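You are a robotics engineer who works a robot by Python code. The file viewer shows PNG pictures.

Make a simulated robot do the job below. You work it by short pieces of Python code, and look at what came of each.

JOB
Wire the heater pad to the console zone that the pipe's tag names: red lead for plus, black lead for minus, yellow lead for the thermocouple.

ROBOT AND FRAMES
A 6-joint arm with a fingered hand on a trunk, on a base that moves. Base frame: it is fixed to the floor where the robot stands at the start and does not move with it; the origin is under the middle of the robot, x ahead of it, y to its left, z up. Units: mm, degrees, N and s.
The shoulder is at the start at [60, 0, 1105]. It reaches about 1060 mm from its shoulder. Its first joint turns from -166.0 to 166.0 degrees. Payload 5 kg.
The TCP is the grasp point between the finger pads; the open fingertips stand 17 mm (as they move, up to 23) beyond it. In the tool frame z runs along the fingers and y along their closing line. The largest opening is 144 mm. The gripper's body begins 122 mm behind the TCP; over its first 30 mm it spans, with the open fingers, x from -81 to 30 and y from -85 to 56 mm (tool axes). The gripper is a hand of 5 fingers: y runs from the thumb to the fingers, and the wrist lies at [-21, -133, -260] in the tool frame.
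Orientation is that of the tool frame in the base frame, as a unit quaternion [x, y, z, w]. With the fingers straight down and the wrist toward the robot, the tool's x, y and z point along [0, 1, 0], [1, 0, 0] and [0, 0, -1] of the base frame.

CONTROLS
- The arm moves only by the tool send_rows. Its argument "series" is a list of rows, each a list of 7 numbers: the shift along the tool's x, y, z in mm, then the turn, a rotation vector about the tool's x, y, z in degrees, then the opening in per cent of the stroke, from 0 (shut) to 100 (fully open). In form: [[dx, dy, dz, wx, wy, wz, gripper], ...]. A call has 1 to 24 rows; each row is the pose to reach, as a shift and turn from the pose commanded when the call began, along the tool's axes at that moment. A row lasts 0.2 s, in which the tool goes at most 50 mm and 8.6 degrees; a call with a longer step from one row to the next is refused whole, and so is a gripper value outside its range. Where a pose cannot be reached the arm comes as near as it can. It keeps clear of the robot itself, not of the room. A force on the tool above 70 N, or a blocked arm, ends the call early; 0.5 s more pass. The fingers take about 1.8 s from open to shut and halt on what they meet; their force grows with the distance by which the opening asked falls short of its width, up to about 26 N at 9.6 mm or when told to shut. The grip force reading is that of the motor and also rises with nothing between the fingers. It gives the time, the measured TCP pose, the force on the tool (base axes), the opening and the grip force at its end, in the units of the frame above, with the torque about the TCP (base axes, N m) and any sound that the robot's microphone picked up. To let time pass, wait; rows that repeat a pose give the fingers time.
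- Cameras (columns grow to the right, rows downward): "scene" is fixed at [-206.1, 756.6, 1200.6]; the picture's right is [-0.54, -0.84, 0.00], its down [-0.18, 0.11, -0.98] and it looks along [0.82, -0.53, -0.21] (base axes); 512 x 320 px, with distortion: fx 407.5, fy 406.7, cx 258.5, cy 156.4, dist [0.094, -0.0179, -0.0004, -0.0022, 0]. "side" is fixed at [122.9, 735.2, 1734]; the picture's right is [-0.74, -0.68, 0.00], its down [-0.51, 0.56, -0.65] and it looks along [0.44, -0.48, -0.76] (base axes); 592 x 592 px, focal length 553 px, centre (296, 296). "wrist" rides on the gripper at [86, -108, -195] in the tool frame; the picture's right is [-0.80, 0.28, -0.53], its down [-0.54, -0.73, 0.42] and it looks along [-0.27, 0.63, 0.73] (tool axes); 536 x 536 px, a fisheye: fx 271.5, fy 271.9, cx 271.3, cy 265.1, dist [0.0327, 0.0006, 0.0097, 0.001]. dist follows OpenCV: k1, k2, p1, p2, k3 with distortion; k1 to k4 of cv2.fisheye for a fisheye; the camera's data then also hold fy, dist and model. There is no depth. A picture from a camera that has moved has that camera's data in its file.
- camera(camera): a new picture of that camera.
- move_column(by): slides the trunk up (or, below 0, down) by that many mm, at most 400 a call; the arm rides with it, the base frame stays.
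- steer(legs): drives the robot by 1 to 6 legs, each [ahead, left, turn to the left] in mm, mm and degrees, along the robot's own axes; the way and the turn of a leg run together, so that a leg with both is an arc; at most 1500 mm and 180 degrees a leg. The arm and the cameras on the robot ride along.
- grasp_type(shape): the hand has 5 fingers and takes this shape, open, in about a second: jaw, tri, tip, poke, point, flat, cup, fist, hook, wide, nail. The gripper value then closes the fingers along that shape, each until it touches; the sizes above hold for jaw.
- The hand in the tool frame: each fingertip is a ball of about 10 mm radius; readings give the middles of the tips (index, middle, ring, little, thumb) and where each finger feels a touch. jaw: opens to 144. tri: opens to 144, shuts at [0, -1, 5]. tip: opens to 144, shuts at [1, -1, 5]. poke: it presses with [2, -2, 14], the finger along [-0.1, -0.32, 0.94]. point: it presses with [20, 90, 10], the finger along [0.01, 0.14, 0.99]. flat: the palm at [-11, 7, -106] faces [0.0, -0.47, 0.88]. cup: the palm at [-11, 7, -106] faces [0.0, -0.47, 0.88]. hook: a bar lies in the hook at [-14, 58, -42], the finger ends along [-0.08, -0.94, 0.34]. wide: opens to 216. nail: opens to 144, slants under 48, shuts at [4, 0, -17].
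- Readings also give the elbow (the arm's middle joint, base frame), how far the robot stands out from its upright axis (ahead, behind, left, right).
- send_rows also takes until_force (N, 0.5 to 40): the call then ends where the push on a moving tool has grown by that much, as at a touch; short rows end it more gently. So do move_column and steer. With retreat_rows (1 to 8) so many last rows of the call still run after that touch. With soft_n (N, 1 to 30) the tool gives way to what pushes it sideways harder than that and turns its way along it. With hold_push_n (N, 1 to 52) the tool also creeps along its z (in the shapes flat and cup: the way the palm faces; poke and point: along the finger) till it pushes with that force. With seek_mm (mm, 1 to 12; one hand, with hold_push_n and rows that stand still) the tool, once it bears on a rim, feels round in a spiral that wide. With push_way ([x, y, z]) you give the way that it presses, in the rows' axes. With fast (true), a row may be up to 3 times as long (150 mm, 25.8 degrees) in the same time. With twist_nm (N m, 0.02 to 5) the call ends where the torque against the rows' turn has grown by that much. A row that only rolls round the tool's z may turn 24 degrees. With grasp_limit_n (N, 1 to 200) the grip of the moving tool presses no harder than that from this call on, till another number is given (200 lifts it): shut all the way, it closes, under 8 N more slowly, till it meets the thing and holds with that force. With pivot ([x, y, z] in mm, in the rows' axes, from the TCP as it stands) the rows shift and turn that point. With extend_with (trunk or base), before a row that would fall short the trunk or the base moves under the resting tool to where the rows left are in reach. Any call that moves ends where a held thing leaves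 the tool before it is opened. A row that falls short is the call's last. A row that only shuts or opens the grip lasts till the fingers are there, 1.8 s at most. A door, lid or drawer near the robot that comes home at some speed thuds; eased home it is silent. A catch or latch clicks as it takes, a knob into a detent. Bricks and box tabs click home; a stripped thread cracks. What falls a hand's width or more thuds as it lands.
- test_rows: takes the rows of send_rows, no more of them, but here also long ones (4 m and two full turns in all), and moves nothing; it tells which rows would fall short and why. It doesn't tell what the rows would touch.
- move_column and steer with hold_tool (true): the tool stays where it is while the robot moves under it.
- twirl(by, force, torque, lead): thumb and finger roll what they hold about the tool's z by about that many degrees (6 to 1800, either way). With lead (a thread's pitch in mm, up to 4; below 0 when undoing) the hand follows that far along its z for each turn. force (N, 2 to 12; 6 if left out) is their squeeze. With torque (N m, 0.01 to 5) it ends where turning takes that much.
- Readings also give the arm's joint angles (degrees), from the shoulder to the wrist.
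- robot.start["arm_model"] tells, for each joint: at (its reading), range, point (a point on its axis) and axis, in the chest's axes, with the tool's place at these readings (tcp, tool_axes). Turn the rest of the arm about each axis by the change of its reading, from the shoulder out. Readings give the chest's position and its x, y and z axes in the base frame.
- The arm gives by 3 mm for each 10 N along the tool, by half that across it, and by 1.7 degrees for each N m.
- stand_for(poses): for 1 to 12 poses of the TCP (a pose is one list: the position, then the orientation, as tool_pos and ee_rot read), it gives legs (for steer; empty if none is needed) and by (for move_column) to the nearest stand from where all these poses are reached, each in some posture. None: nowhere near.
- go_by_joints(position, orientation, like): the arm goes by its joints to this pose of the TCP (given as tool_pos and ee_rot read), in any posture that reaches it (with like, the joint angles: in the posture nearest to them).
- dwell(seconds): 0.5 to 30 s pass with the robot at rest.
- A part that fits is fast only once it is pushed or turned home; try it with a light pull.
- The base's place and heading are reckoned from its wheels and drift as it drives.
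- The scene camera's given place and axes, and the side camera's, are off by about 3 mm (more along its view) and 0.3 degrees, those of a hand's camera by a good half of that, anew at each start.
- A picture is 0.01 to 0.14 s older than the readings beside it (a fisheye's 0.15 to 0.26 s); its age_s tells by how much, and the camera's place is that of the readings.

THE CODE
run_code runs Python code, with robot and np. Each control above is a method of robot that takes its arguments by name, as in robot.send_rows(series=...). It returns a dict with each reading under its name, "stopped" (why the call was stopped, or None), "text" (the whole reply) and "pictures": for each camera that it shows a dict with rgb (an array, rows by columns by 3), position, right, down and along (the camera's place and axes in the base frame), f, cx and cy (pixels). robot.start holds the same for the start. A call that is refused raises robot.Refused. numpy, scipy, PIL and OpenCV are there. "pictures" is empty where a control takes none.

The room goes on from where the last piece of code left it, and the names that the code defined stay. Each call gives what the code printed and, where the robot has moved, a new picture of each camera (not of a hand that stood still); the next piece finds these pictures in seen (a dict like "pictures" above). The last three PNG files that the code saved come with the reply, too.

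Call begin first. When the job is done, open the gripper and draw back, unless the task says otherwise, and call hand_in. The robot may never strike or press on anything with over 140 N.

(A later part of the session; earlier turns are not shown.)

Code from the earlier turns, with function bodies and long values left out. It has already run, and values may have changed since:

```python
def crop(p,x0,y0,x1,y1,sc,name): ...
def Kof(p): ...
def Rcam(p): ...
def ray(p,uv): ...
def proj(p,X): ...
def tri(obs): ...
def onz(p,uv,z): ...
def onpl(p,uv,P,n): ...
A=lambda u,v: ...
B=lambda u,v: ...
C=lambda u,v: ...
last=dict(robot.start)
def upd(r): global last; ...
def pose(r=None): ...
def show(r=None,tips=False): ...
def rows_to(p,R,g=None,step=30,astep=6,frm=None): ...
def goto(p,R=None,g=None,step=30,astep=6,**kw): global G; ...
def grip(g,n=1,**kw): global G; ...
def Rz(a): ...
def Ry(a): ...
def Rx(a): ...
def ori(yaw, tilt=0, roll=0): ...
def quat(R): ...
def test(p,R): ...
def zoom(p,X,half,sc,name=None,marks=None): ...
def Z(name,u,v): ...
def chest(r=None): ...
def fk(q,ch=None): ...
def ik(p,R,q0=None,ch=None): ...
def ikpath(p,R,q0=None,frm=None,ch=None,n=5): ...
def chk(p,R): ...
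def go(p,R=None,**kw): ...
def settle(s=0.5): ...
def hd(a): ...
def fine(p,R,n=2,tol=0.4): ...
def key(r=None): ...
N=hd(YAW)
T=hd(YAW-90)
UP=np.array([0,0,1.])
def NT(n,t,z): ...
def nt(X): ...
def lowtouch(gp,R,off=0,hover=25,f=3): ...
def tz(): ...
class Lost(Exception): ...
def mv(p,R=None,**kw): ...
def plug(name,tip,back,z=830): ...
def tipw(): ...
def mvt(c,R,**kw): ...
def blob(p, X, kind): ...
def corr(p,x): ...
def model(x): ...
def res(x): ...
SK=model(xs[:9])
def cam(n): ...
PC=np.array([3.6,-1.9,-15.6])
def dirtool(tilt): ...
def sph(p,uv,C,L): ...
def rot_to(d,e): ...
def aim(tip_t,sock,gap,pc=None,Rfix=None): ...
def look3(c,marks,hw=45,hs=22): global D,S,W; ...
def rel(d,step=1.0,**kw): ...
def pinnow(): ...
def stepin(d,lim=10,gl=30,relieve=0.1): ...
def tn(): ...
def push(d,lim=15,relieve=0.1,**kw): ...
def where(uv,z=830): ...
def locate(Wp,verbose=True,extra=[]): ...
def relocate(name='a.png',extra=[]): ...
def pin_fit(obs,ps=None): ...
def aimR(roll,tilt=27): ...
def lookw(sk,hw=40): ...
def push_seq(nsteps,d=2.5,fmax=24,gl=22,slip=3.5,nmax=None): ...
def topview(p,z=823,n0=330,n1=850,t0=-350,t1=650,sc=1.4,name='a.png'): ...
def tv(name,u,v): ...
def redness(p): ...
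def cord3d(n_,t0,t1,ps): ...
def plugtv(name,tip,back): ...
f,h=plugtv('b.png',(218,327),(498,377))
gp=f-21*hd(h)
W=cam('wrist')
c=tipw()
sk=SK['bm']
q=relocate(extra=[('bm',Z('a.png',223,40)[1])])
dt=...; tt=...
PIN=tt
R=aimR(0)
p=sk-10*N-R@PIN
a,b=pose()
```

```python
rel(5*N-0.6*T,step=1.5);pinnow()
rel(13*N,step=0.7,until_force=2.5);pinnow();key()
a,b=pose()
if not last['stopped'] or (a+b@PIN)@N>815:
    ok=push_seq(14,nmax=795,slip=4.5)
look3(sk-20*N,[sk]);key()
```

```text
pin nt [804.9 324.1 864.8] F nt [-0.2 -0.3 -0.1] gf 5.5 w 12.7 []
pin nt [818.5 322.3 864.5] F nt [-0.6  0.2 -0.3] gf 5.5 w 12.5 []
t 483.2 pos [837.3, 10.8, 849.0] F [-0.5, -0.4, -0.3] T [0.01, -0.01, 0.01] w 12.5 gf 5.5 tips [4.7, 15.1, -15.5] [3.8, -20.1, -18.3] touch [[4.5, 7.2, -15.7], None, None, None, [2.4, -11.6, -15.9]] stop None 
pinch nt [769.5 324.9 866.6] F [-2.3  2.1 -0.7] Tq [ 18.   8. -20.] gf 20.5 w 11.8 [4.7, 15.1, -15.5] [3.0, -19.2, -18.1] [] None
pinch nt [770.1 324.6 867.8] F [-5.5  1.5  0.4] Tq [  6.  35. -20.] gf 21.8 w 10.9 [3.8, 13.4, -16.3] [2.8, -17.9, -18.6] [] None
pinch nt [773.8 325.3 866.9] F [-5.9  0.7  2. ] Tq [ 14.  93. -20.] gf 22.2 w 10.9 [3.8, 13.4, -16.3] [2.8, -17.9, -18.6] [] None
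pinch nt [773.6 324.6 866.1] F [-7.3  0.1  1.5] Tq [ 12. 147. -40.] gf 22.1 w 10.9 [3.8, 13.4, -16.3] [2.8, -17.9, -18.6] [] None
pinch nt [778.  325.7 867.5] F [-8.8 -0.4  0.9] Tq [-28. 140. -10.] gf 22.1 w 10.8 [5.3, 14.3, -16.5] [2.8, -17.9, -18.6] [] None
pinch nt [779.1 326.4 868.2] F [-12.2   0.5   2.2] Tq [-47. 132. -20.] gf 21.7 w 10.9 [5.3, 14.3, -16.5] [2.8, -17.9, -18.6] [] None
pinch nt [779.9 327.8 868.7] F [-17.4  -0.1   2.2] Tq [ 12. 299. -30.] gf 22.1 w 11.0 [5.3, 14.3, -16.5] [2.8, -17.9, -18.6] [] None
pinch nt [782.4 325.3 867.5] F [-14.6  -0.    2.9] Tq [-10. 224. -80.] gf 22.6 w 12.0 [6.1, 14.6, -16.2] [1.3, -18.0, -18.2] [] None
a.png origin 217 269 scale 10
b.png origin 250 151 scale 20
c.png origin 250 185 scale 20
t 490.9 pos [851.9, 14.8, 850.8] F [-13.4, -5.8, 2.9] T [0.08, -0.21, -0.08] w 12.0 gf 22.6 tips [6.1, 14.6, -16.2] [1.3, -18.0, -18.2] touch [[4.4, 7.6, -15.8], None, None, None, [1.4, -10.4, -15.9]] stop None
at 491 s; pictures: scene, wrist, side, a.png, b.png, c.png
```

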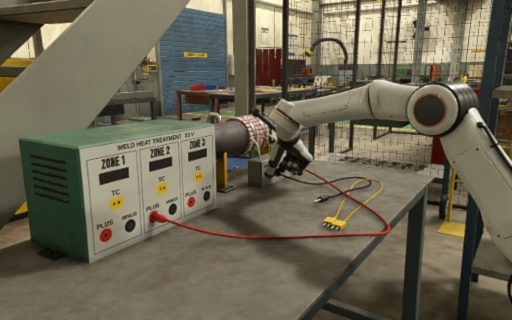

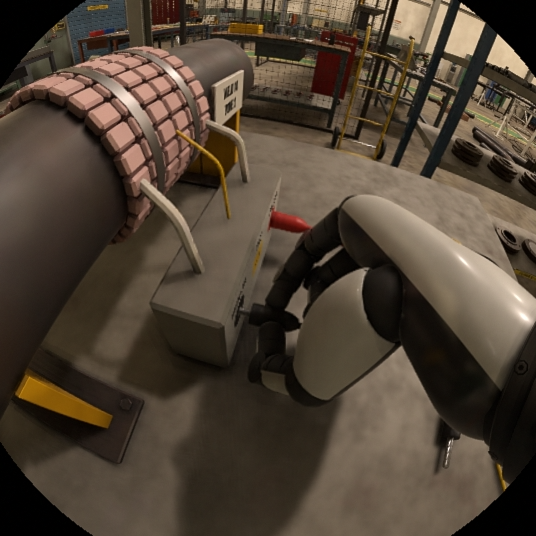

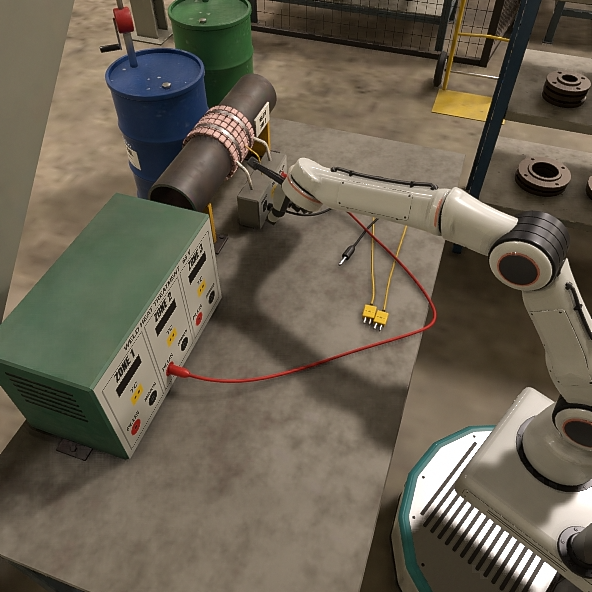

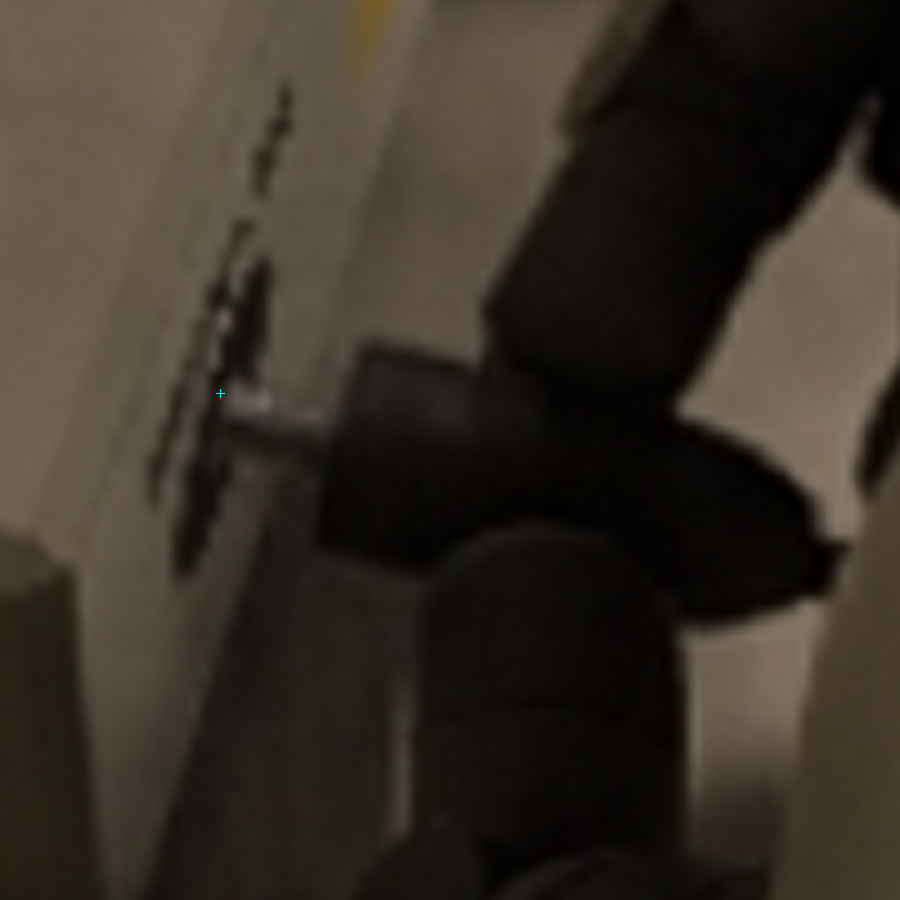

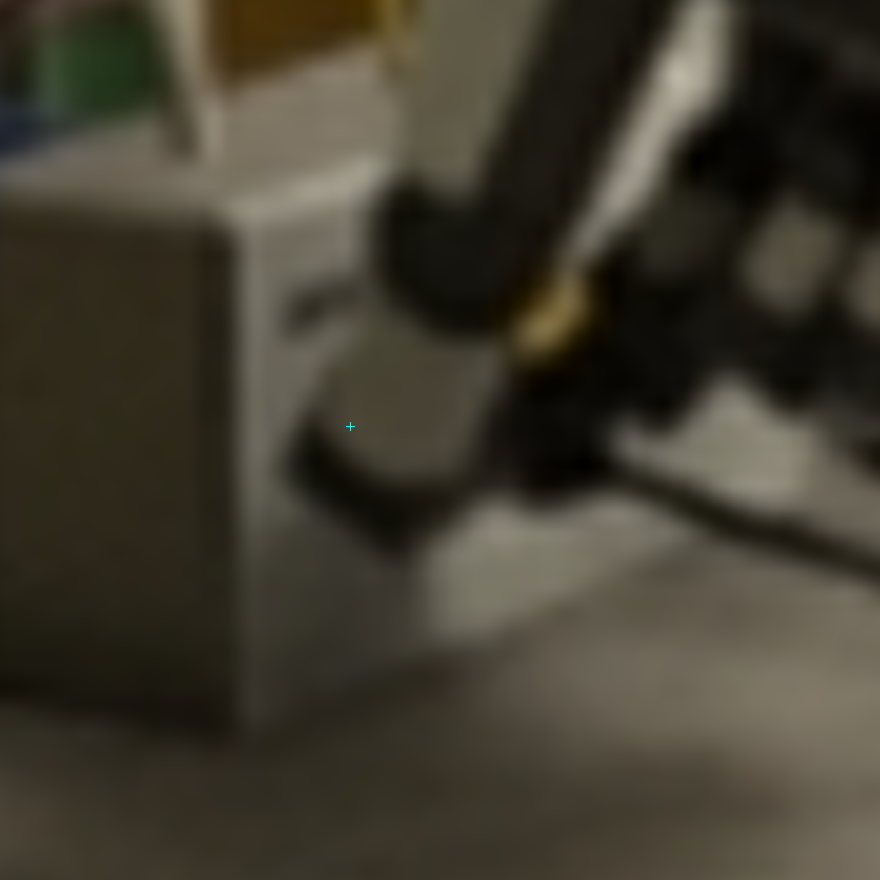

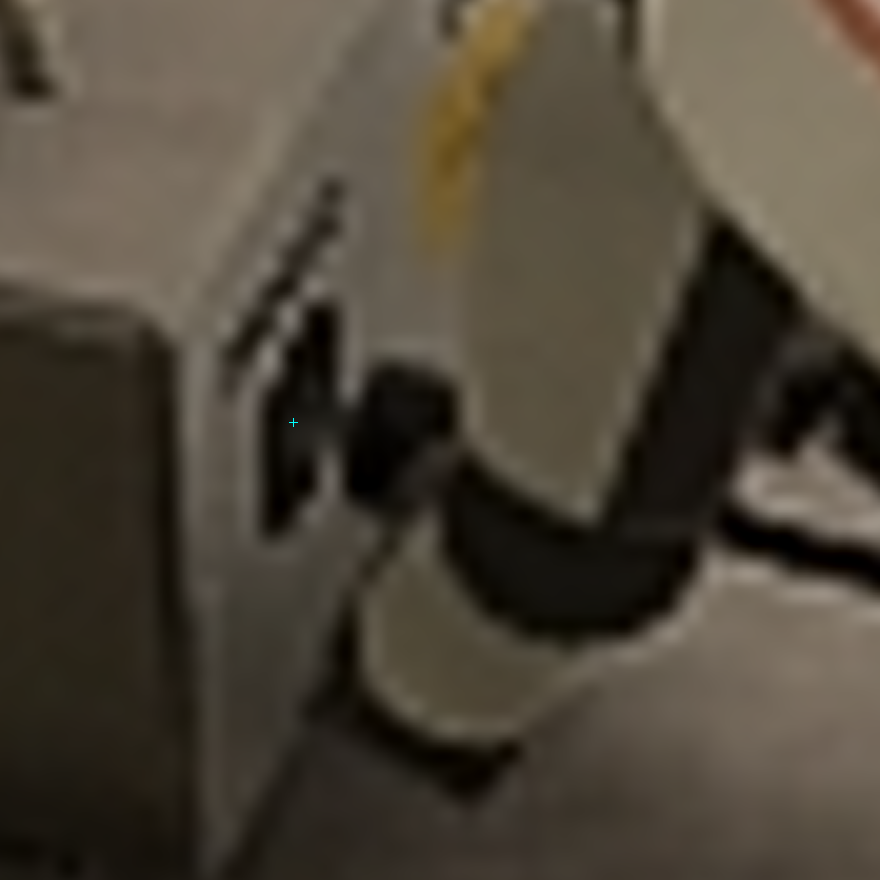

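```python
ok=push_seq(7,nmax=796,slip=7)
if ok: push(2)
look3(sk-20*N,[sk]);key()
```

```text
pinch nt [785.9 327.2 868.1] F [-14.5   1.3   1.5] Tq [ -8. 193. -70.] gf 22.2 w 12.0 [6.1, 14.6, -16.2] [1.3, -18.0, -18.2] [] None
pinch nt [787.8 325.9 867.9] F [-13.7   0.5   0. ] Tq [ -50.  240. -100.] gf 22.1 w 11.6 [6.1, 14.6, -16.2] [1.0, -17.9, -18.0] [] None
pinch nt [790.6 326.5 867.7] F [-13.9  -0.3   2. ] Tq [-18. 167. -10.] gf 22.3 w 11.5 [3.4, 13.9, -15.6] [1.0, -17.9, -18.0] ['heard: snap'] None
SNAP
pinch nt [791.4 327.  868.4] F [-14.7  -1.9   0.6] Tq [ -6. 215. -10.] gf 22.6 w 11.4 [3.4, 13.9, -15.6] [1.0, -17.9, -18.0] [] None
a.png origin 228 274 scale 10
b.png origin 250 151 scale 20
c.png origin 250 185 scale 20
t 495.0 pos [860.8, 16.8, 851.7] F [-14.2, -4.1, 0.6] T [0.08, -0.2, -0.01] w 11.4 gf 22.6 tips [3.4, 13.9, -15.6] [1.0, -17.9, -18.0] touch [[2.6, 6.8, -15.6], None, None, None, [-0.3, -10.9, -15.3]] stop None
at 495 s; pictures: scene, wrist, side, a.png, b.png, c.png
```

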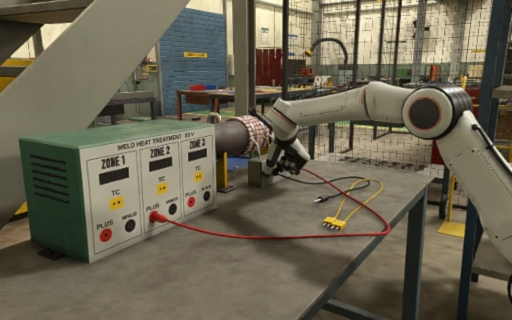

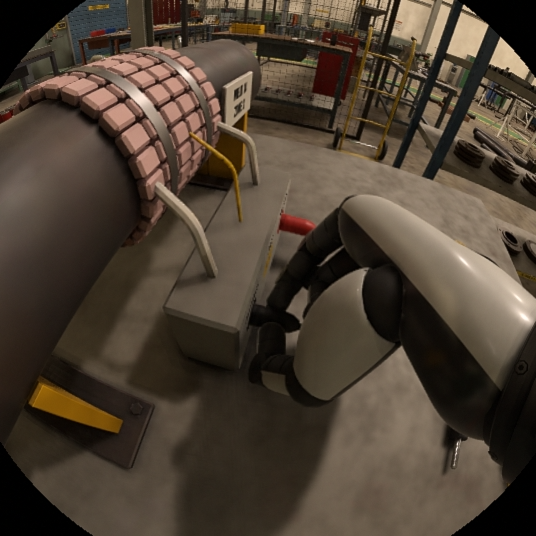

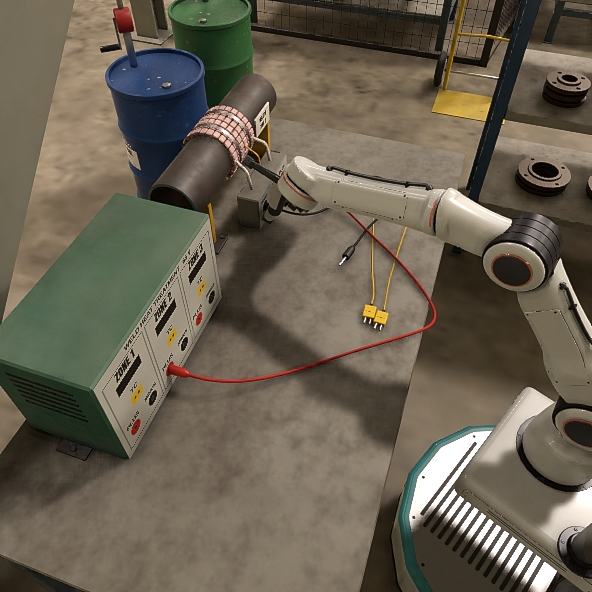

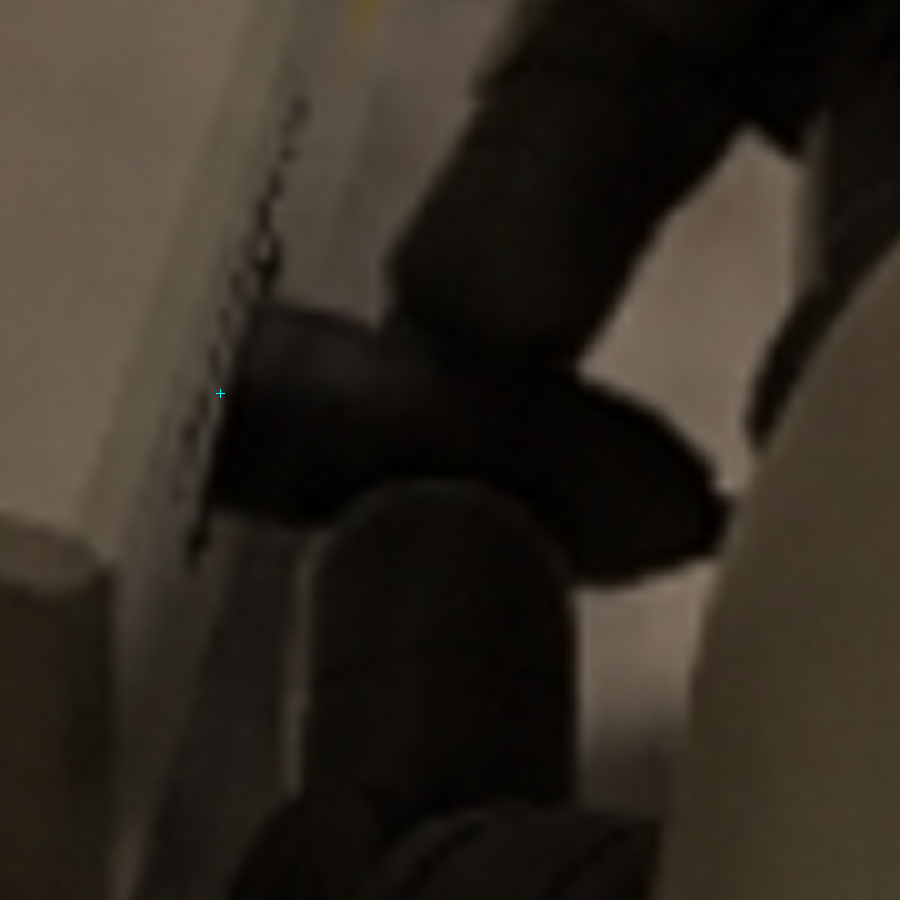

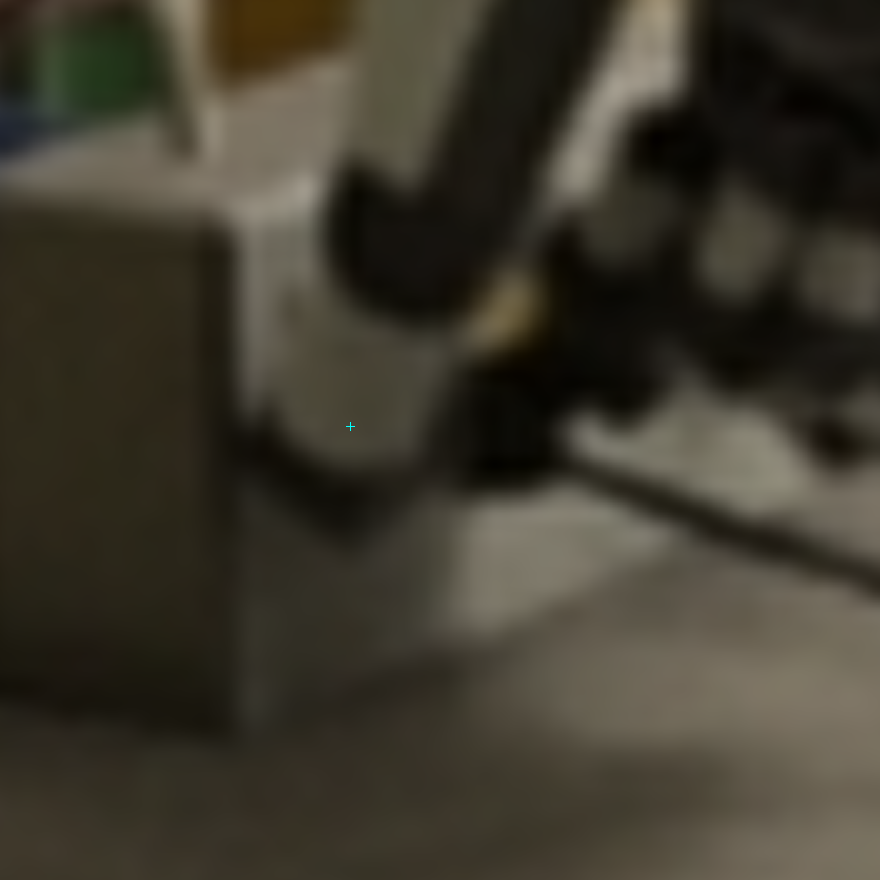

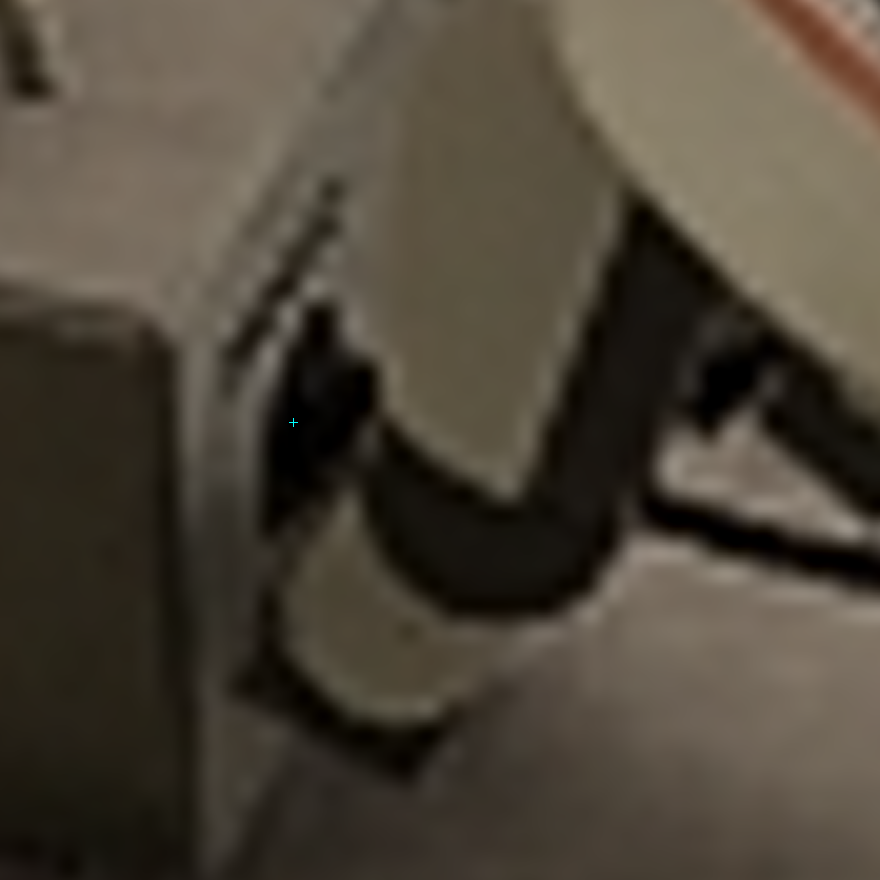

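```python
push(1.5)
rel(-6*N,step=1.5);tn()
grip(22,2);tn()
rel(-25*N+40*UP,step=5)
mvt(NT(680,280,940),ori(60,20),step=15,astep=5)
mvt(NT(620,240,915),ori(110,5),step=15,astep=6);settle()
W=cam('wrist');S=cam('scene');D=cam('side')
topview(D);topview(W,829,420,660,60,340,4,'b.png')
```

```text
pinch nt [791.9 327.  868.4] F [-17.3   0.7  -0.8] Tq [ 50. 262. -70.] gf 22.3 w 11.9 [5.2, 14.2, -16.6] [1.1, -18.1, -19.3] [] None
pinch nt [790.9 326.7 868.1] F [-5.   2.8  1.9] Tq [ 10. 102.   0.] gf 22.2 w 11.8 [5.2, 14.2, -16.6] [1.1, -18.1, -19.3] [] None
pinch nt [790.  326.4 868.3] F [ 0.7 -0.3  0.3] Tq [-35.   6.  10.] gf 0.1 w 32.5 [2.4, 25.4, -15.9] [3.2, -27.8, -17.8] [] None
at 507 s; pictures: scene, wrist, side, a.png, b.png
```

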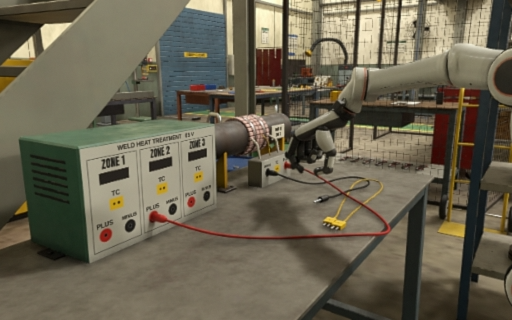

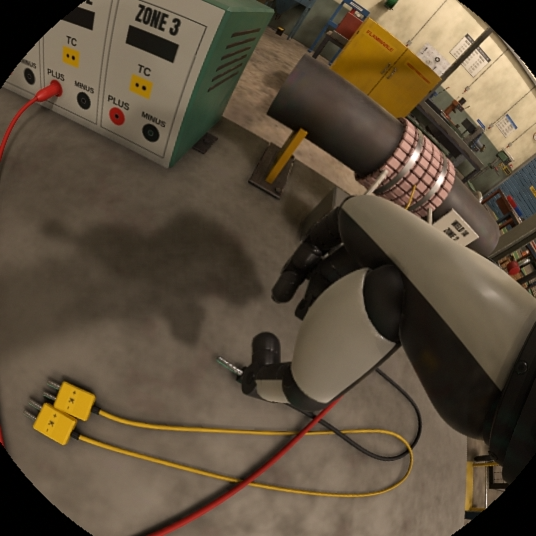

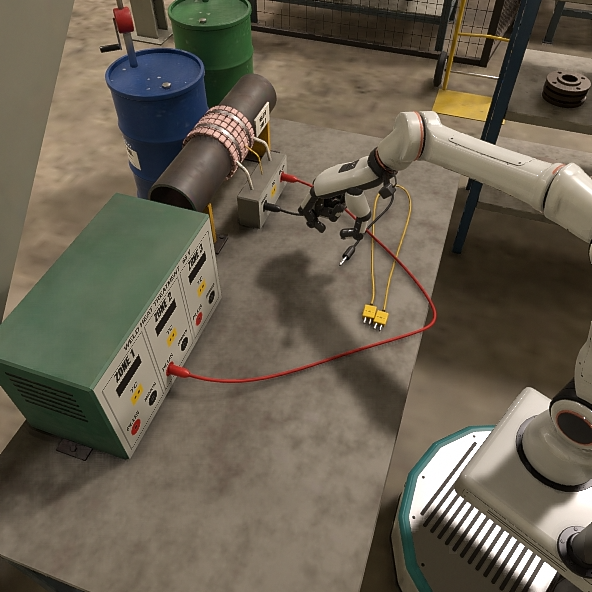

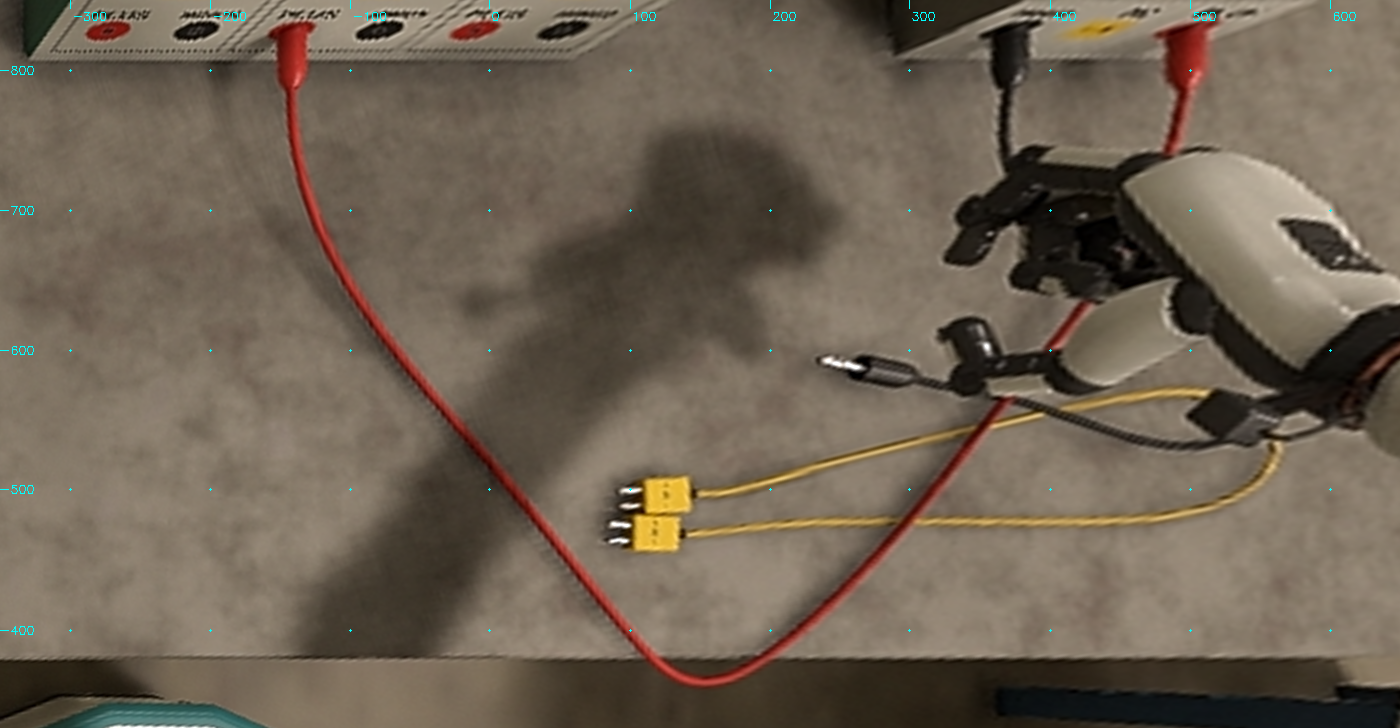

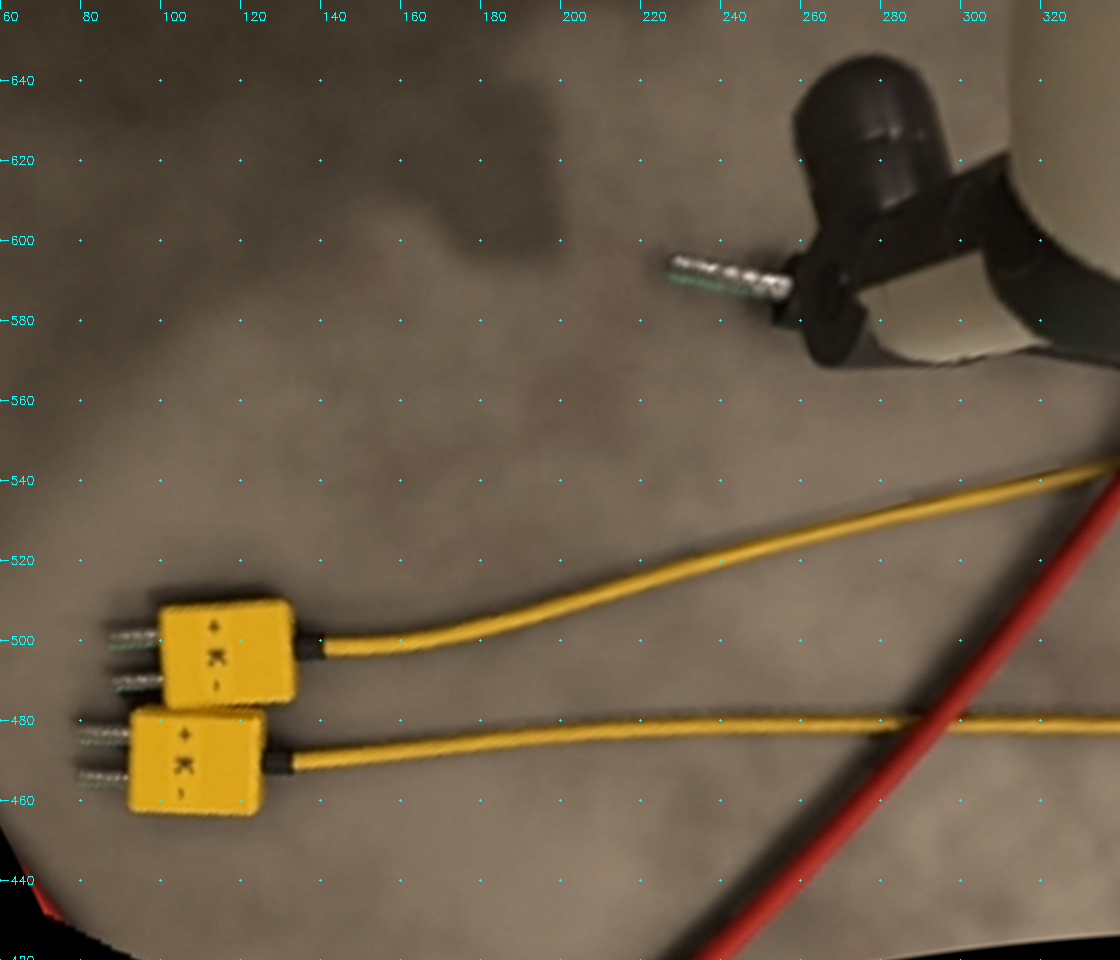

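```python
mvt(NT(600,370,905),ori(105,20),step=20,astep=6);settle()
W=cam('wrist');topview(W,829,480,720,160,420,4,'b.png')
```

```text
at 509 s; pictures: scene, wrist, side, b.png
```

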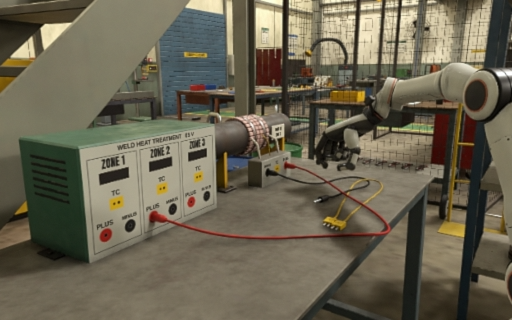

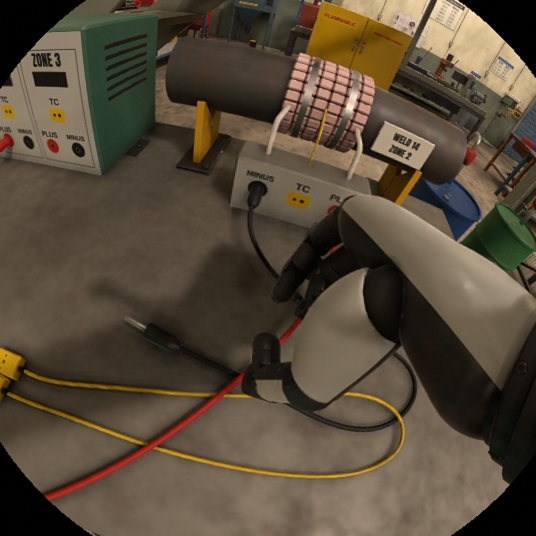

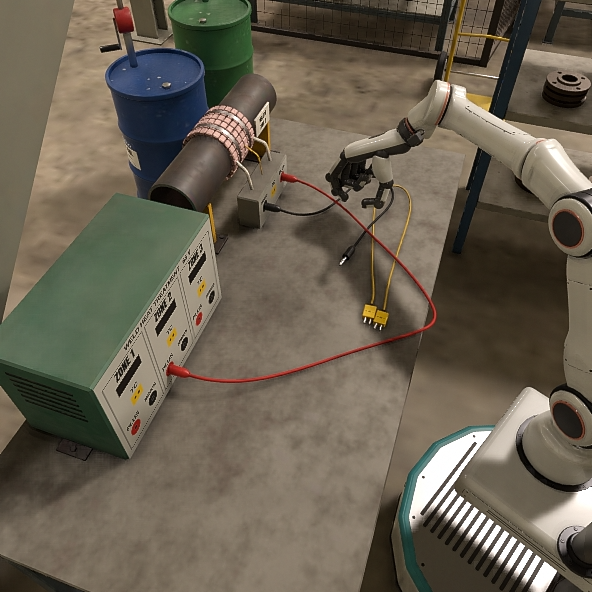

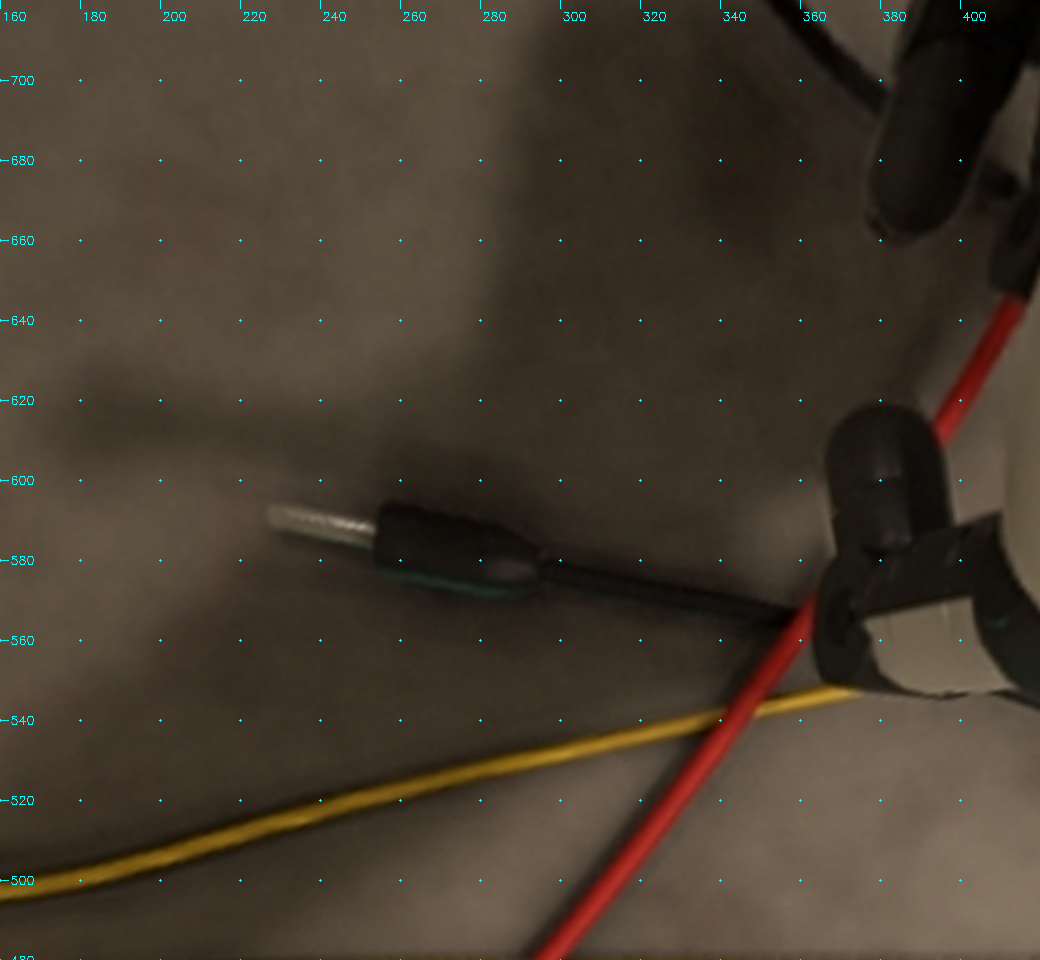

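```python
f,h=plugtv('b.png',(265,514),(545,572))
R=ori(h,27,0);gp=f-21*hd(h)
mvt(gp+[0,0,60],R,step=15)
lowtouch(gp,R)
grip(0,3,grasp_limit_n=12);key();tz()
a,_=pose();mv(a+[0,0,15],R,step=3);key();tz()
W=cam('wrist');c=tipw()
zoom(W,c,65,8,'a.png',[c]);
```

```text
front nt [585.5 255.4 829. ] heading 101.8 len 71.5
STOPPED stopped in row 8: the force on the tool changed by as much as was asked; the commanded pose now lies on the row's line, as far along as the tool got
t 517.4 pos [642.6, -16.8, 814.9] F [0.4, 0.8, 0.1] T [0.02, 0.0, 0.0] w 32.2 gf 0.0 tips [2.4, 25.4, -15.9] [3.7, -26.6, -17.1] touch None stop stopped in row 8: the force on the tool changed by as much as was asked; the commanded pose now lies on the row's line, as far along as the tool got 
t 519.1 pos [642.6, -16.7, 815.1] F [-0.7, -0.4, 0.4] T [0.0, 0.0, 0.01] w 12.0 gf 12.3 tips [3.7, 14.6, -16.1] [3.9, -19.7, -18.9] touch [[3.2, 8.1, -14.8], None, None, None, [2.6, -11.1, -15.6]] stop None 
touch world [array([651.2, -18.9, 829.8]), array([632.6, -23.7, 830.1])]
t 520.5 pos [642.6, -17.0, 831.2] F [-0.1, -0.5, -0.6] T [-0.02, -0.01, 0.0] w 11.7 gf 12.2 tips [3.7, 14.6, -16.1] [3.9, -19.7, -18.9] touch [[3.9, 7.8, -14.5], None, None, None, [2.4, -11.7, -15.4]] stop None 
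touch world [array([651. , -18.5, 845.8]), array([632.2, -24.1, 846.1])]
a.png origin 209 250 scale 8
at 521 s; pictures: scene, wrist, side, a.png
```

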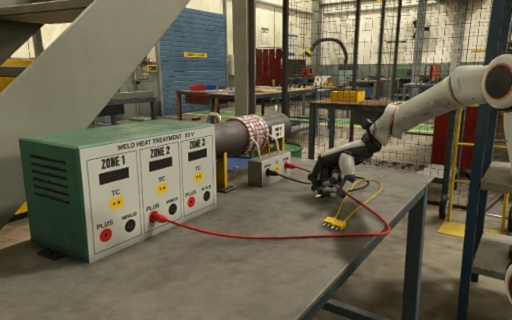

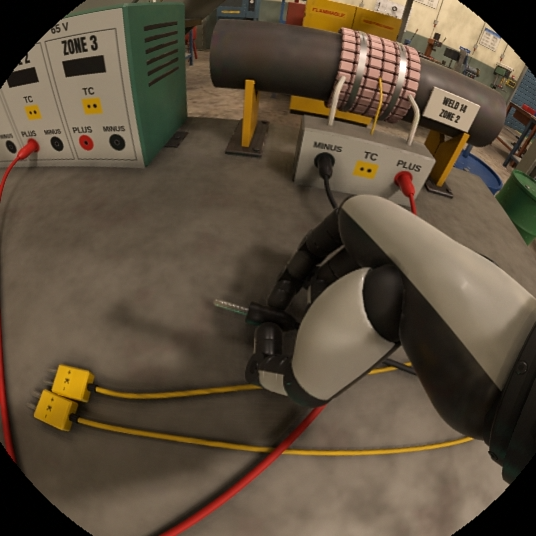

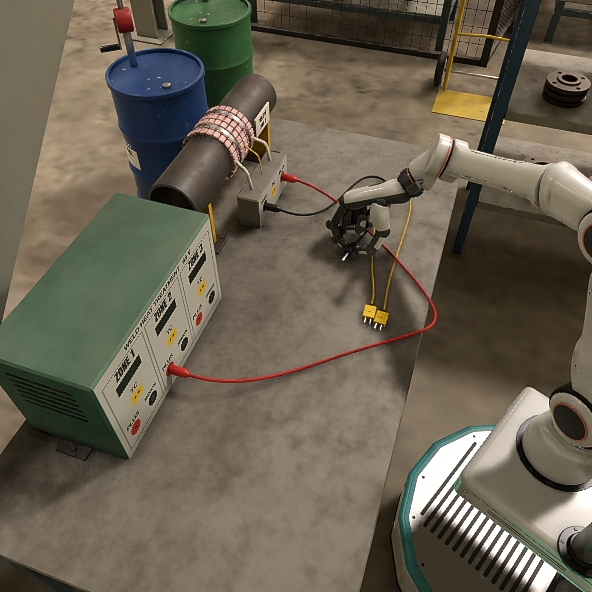

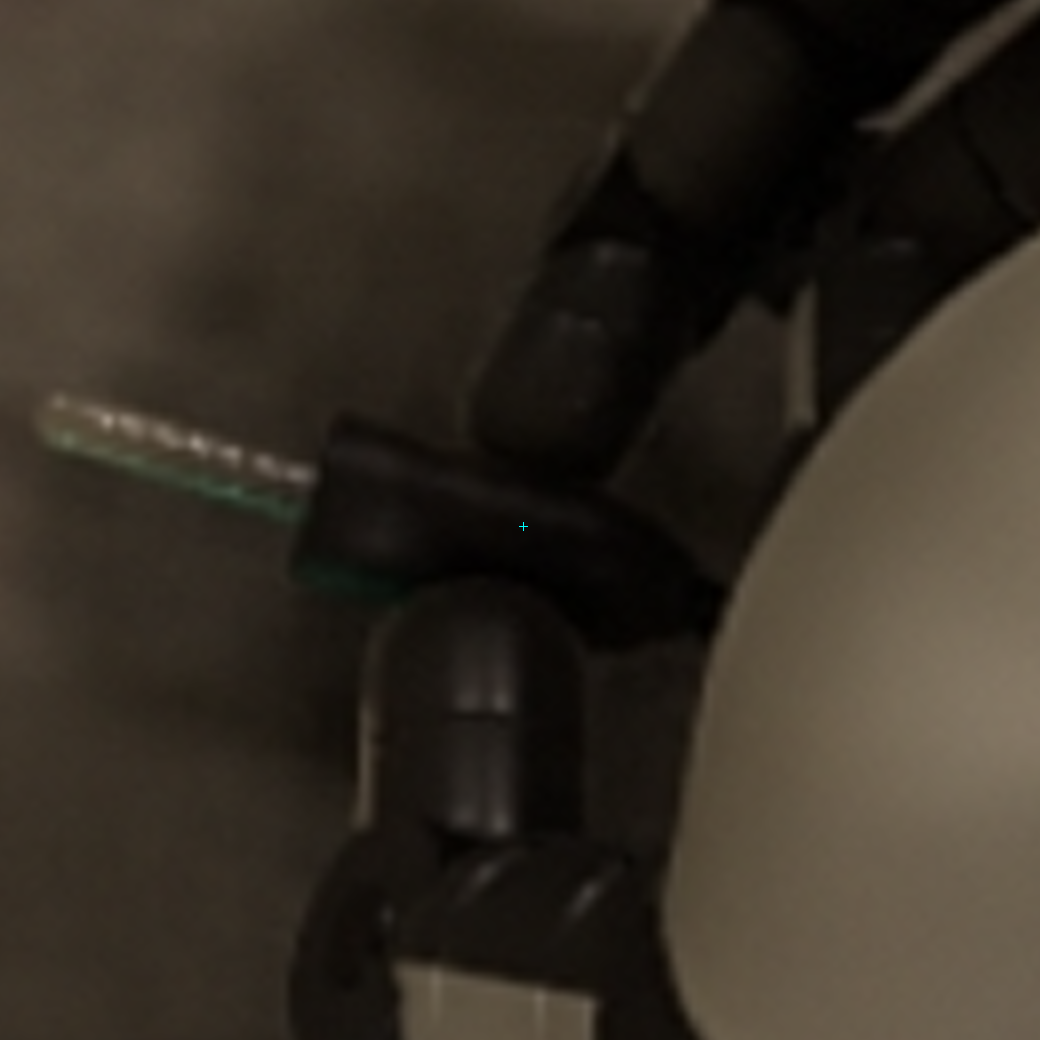

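```python
mvt(NT(600,190,855),ori(102,27),step=8,until_force=4);key()
mvt(NT(630,70,858),ori(95,27),step=8,until_force=4);key()
D=cam('side');topview(D)
```

```text
t 524.5 pos [626.8, 69.5, 837.4] F [0.1, -0.2, -0.3] T [0.01, 0.02, 0.02] w 11.7 gf 12.3 tips [3.7, 14.6, -16.1] [3.9, -19.7, -18.9] touch [[3.6, 7.7, -15.5], None, None, None, [3.3, -11.3, -15.2]] stop None 
t 530.0 pos [603.7, 192.9, 840.5] F [-0.5, 0.4, -0.5] T [-0.02, 0.01, 0.0] w 11.7 gf 11.8 tips [3.7, 14.6, -16.1] [4.1, -19.4, -18.1] touch [[3.7, 8.1, -15.1], None, None, None, [3.3, -11.2, -15.5]] stop None
at 530 s; pictures: scene, wrist, side, a.png
```

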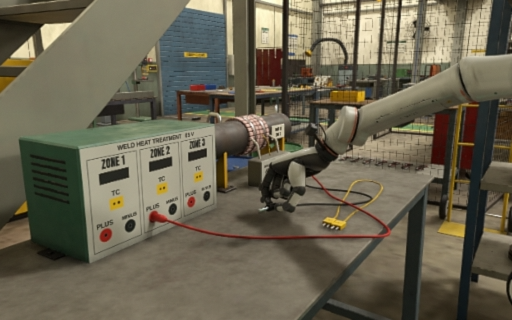

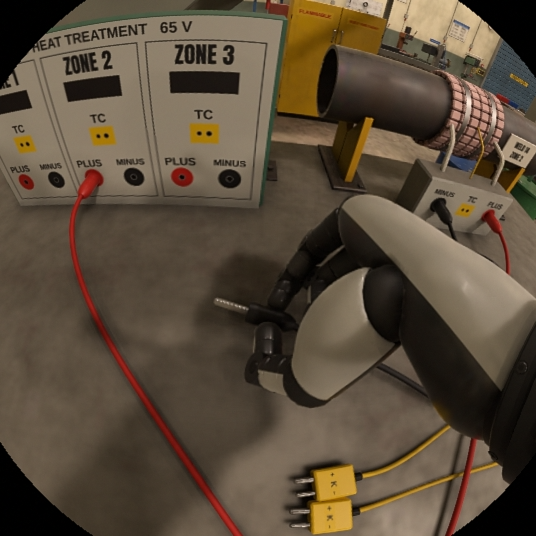

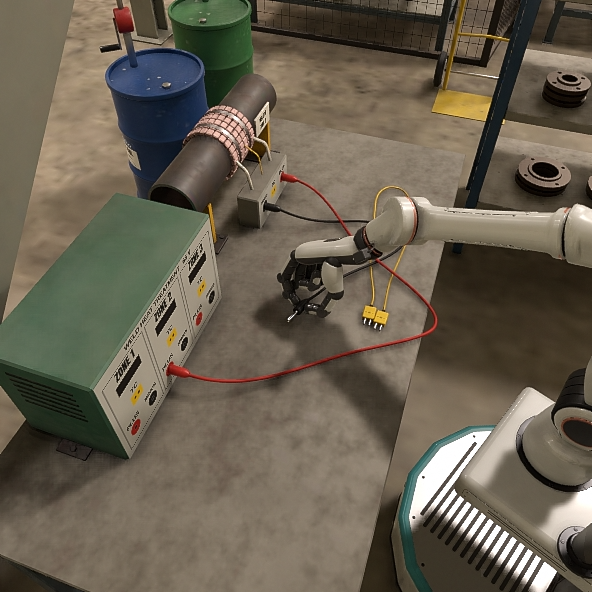

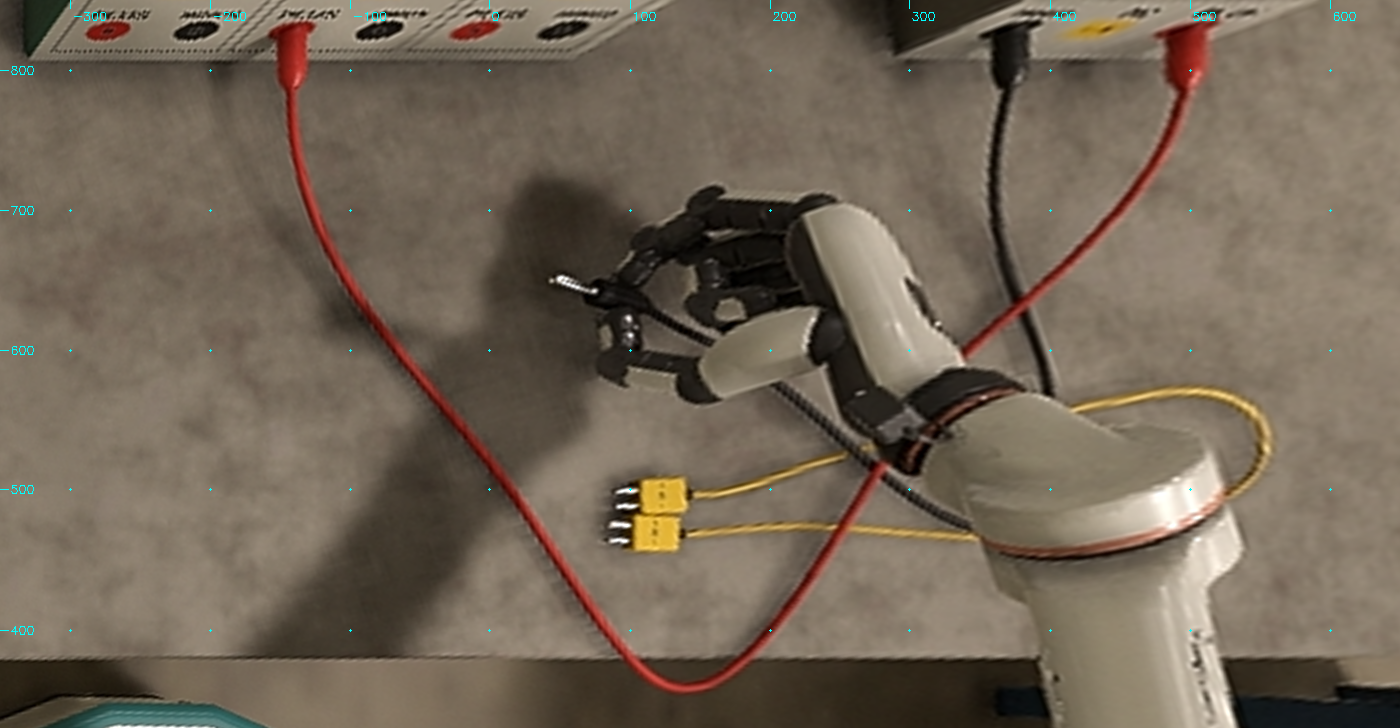

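```python
mvt(NT(680,-30,862),ori(75,27),step=8,astep=3,until_force=4);key()
sk=SK['z2m']
mvt(sk-85*N+10*T,ori(50,27),step=8,astep=3,until_force=4);settle();key()
PIN=PC+51*dirtool(27);a,b=pose();look3(a+b@(PIN-20*dirtool(27)),[a+b@PIN,a+b@PC],45,30)
```

```text
t 535.5 pos [615.3, 303.0, 845.3] F [0.8, 0.8, 0.2] T [0.05, 0.03, 0.03] w 11.7 gf 11.8 tips [3.7, 14.6, -16.1] [4.1, -19.4, -18.1] touch [[4.2, 6.8, -14.8], None, None, None, [3.2, -10.4, -15.4]] stop None 
t 539.5 pos [628.7, 376.6, 848.7] F [-0.5, -0.4, 0.0] T [0.03, 0.04, -0.01] w 11.7 gf 12.3 tips [3.7, 14.6, -16.1] [4.1, -19.4, -18.1] touch [[4.9, 7.7, -15.1], None, None, None, [3.0, -10.1, -15.5]] stop None 
a.png origin 190 259 scale 10
b.png origin 159 184 scale 15
c.png origin 181 324 scale 15
at 540 s; pictures: scene, wrist, side, a.png, b.png, c.png
```

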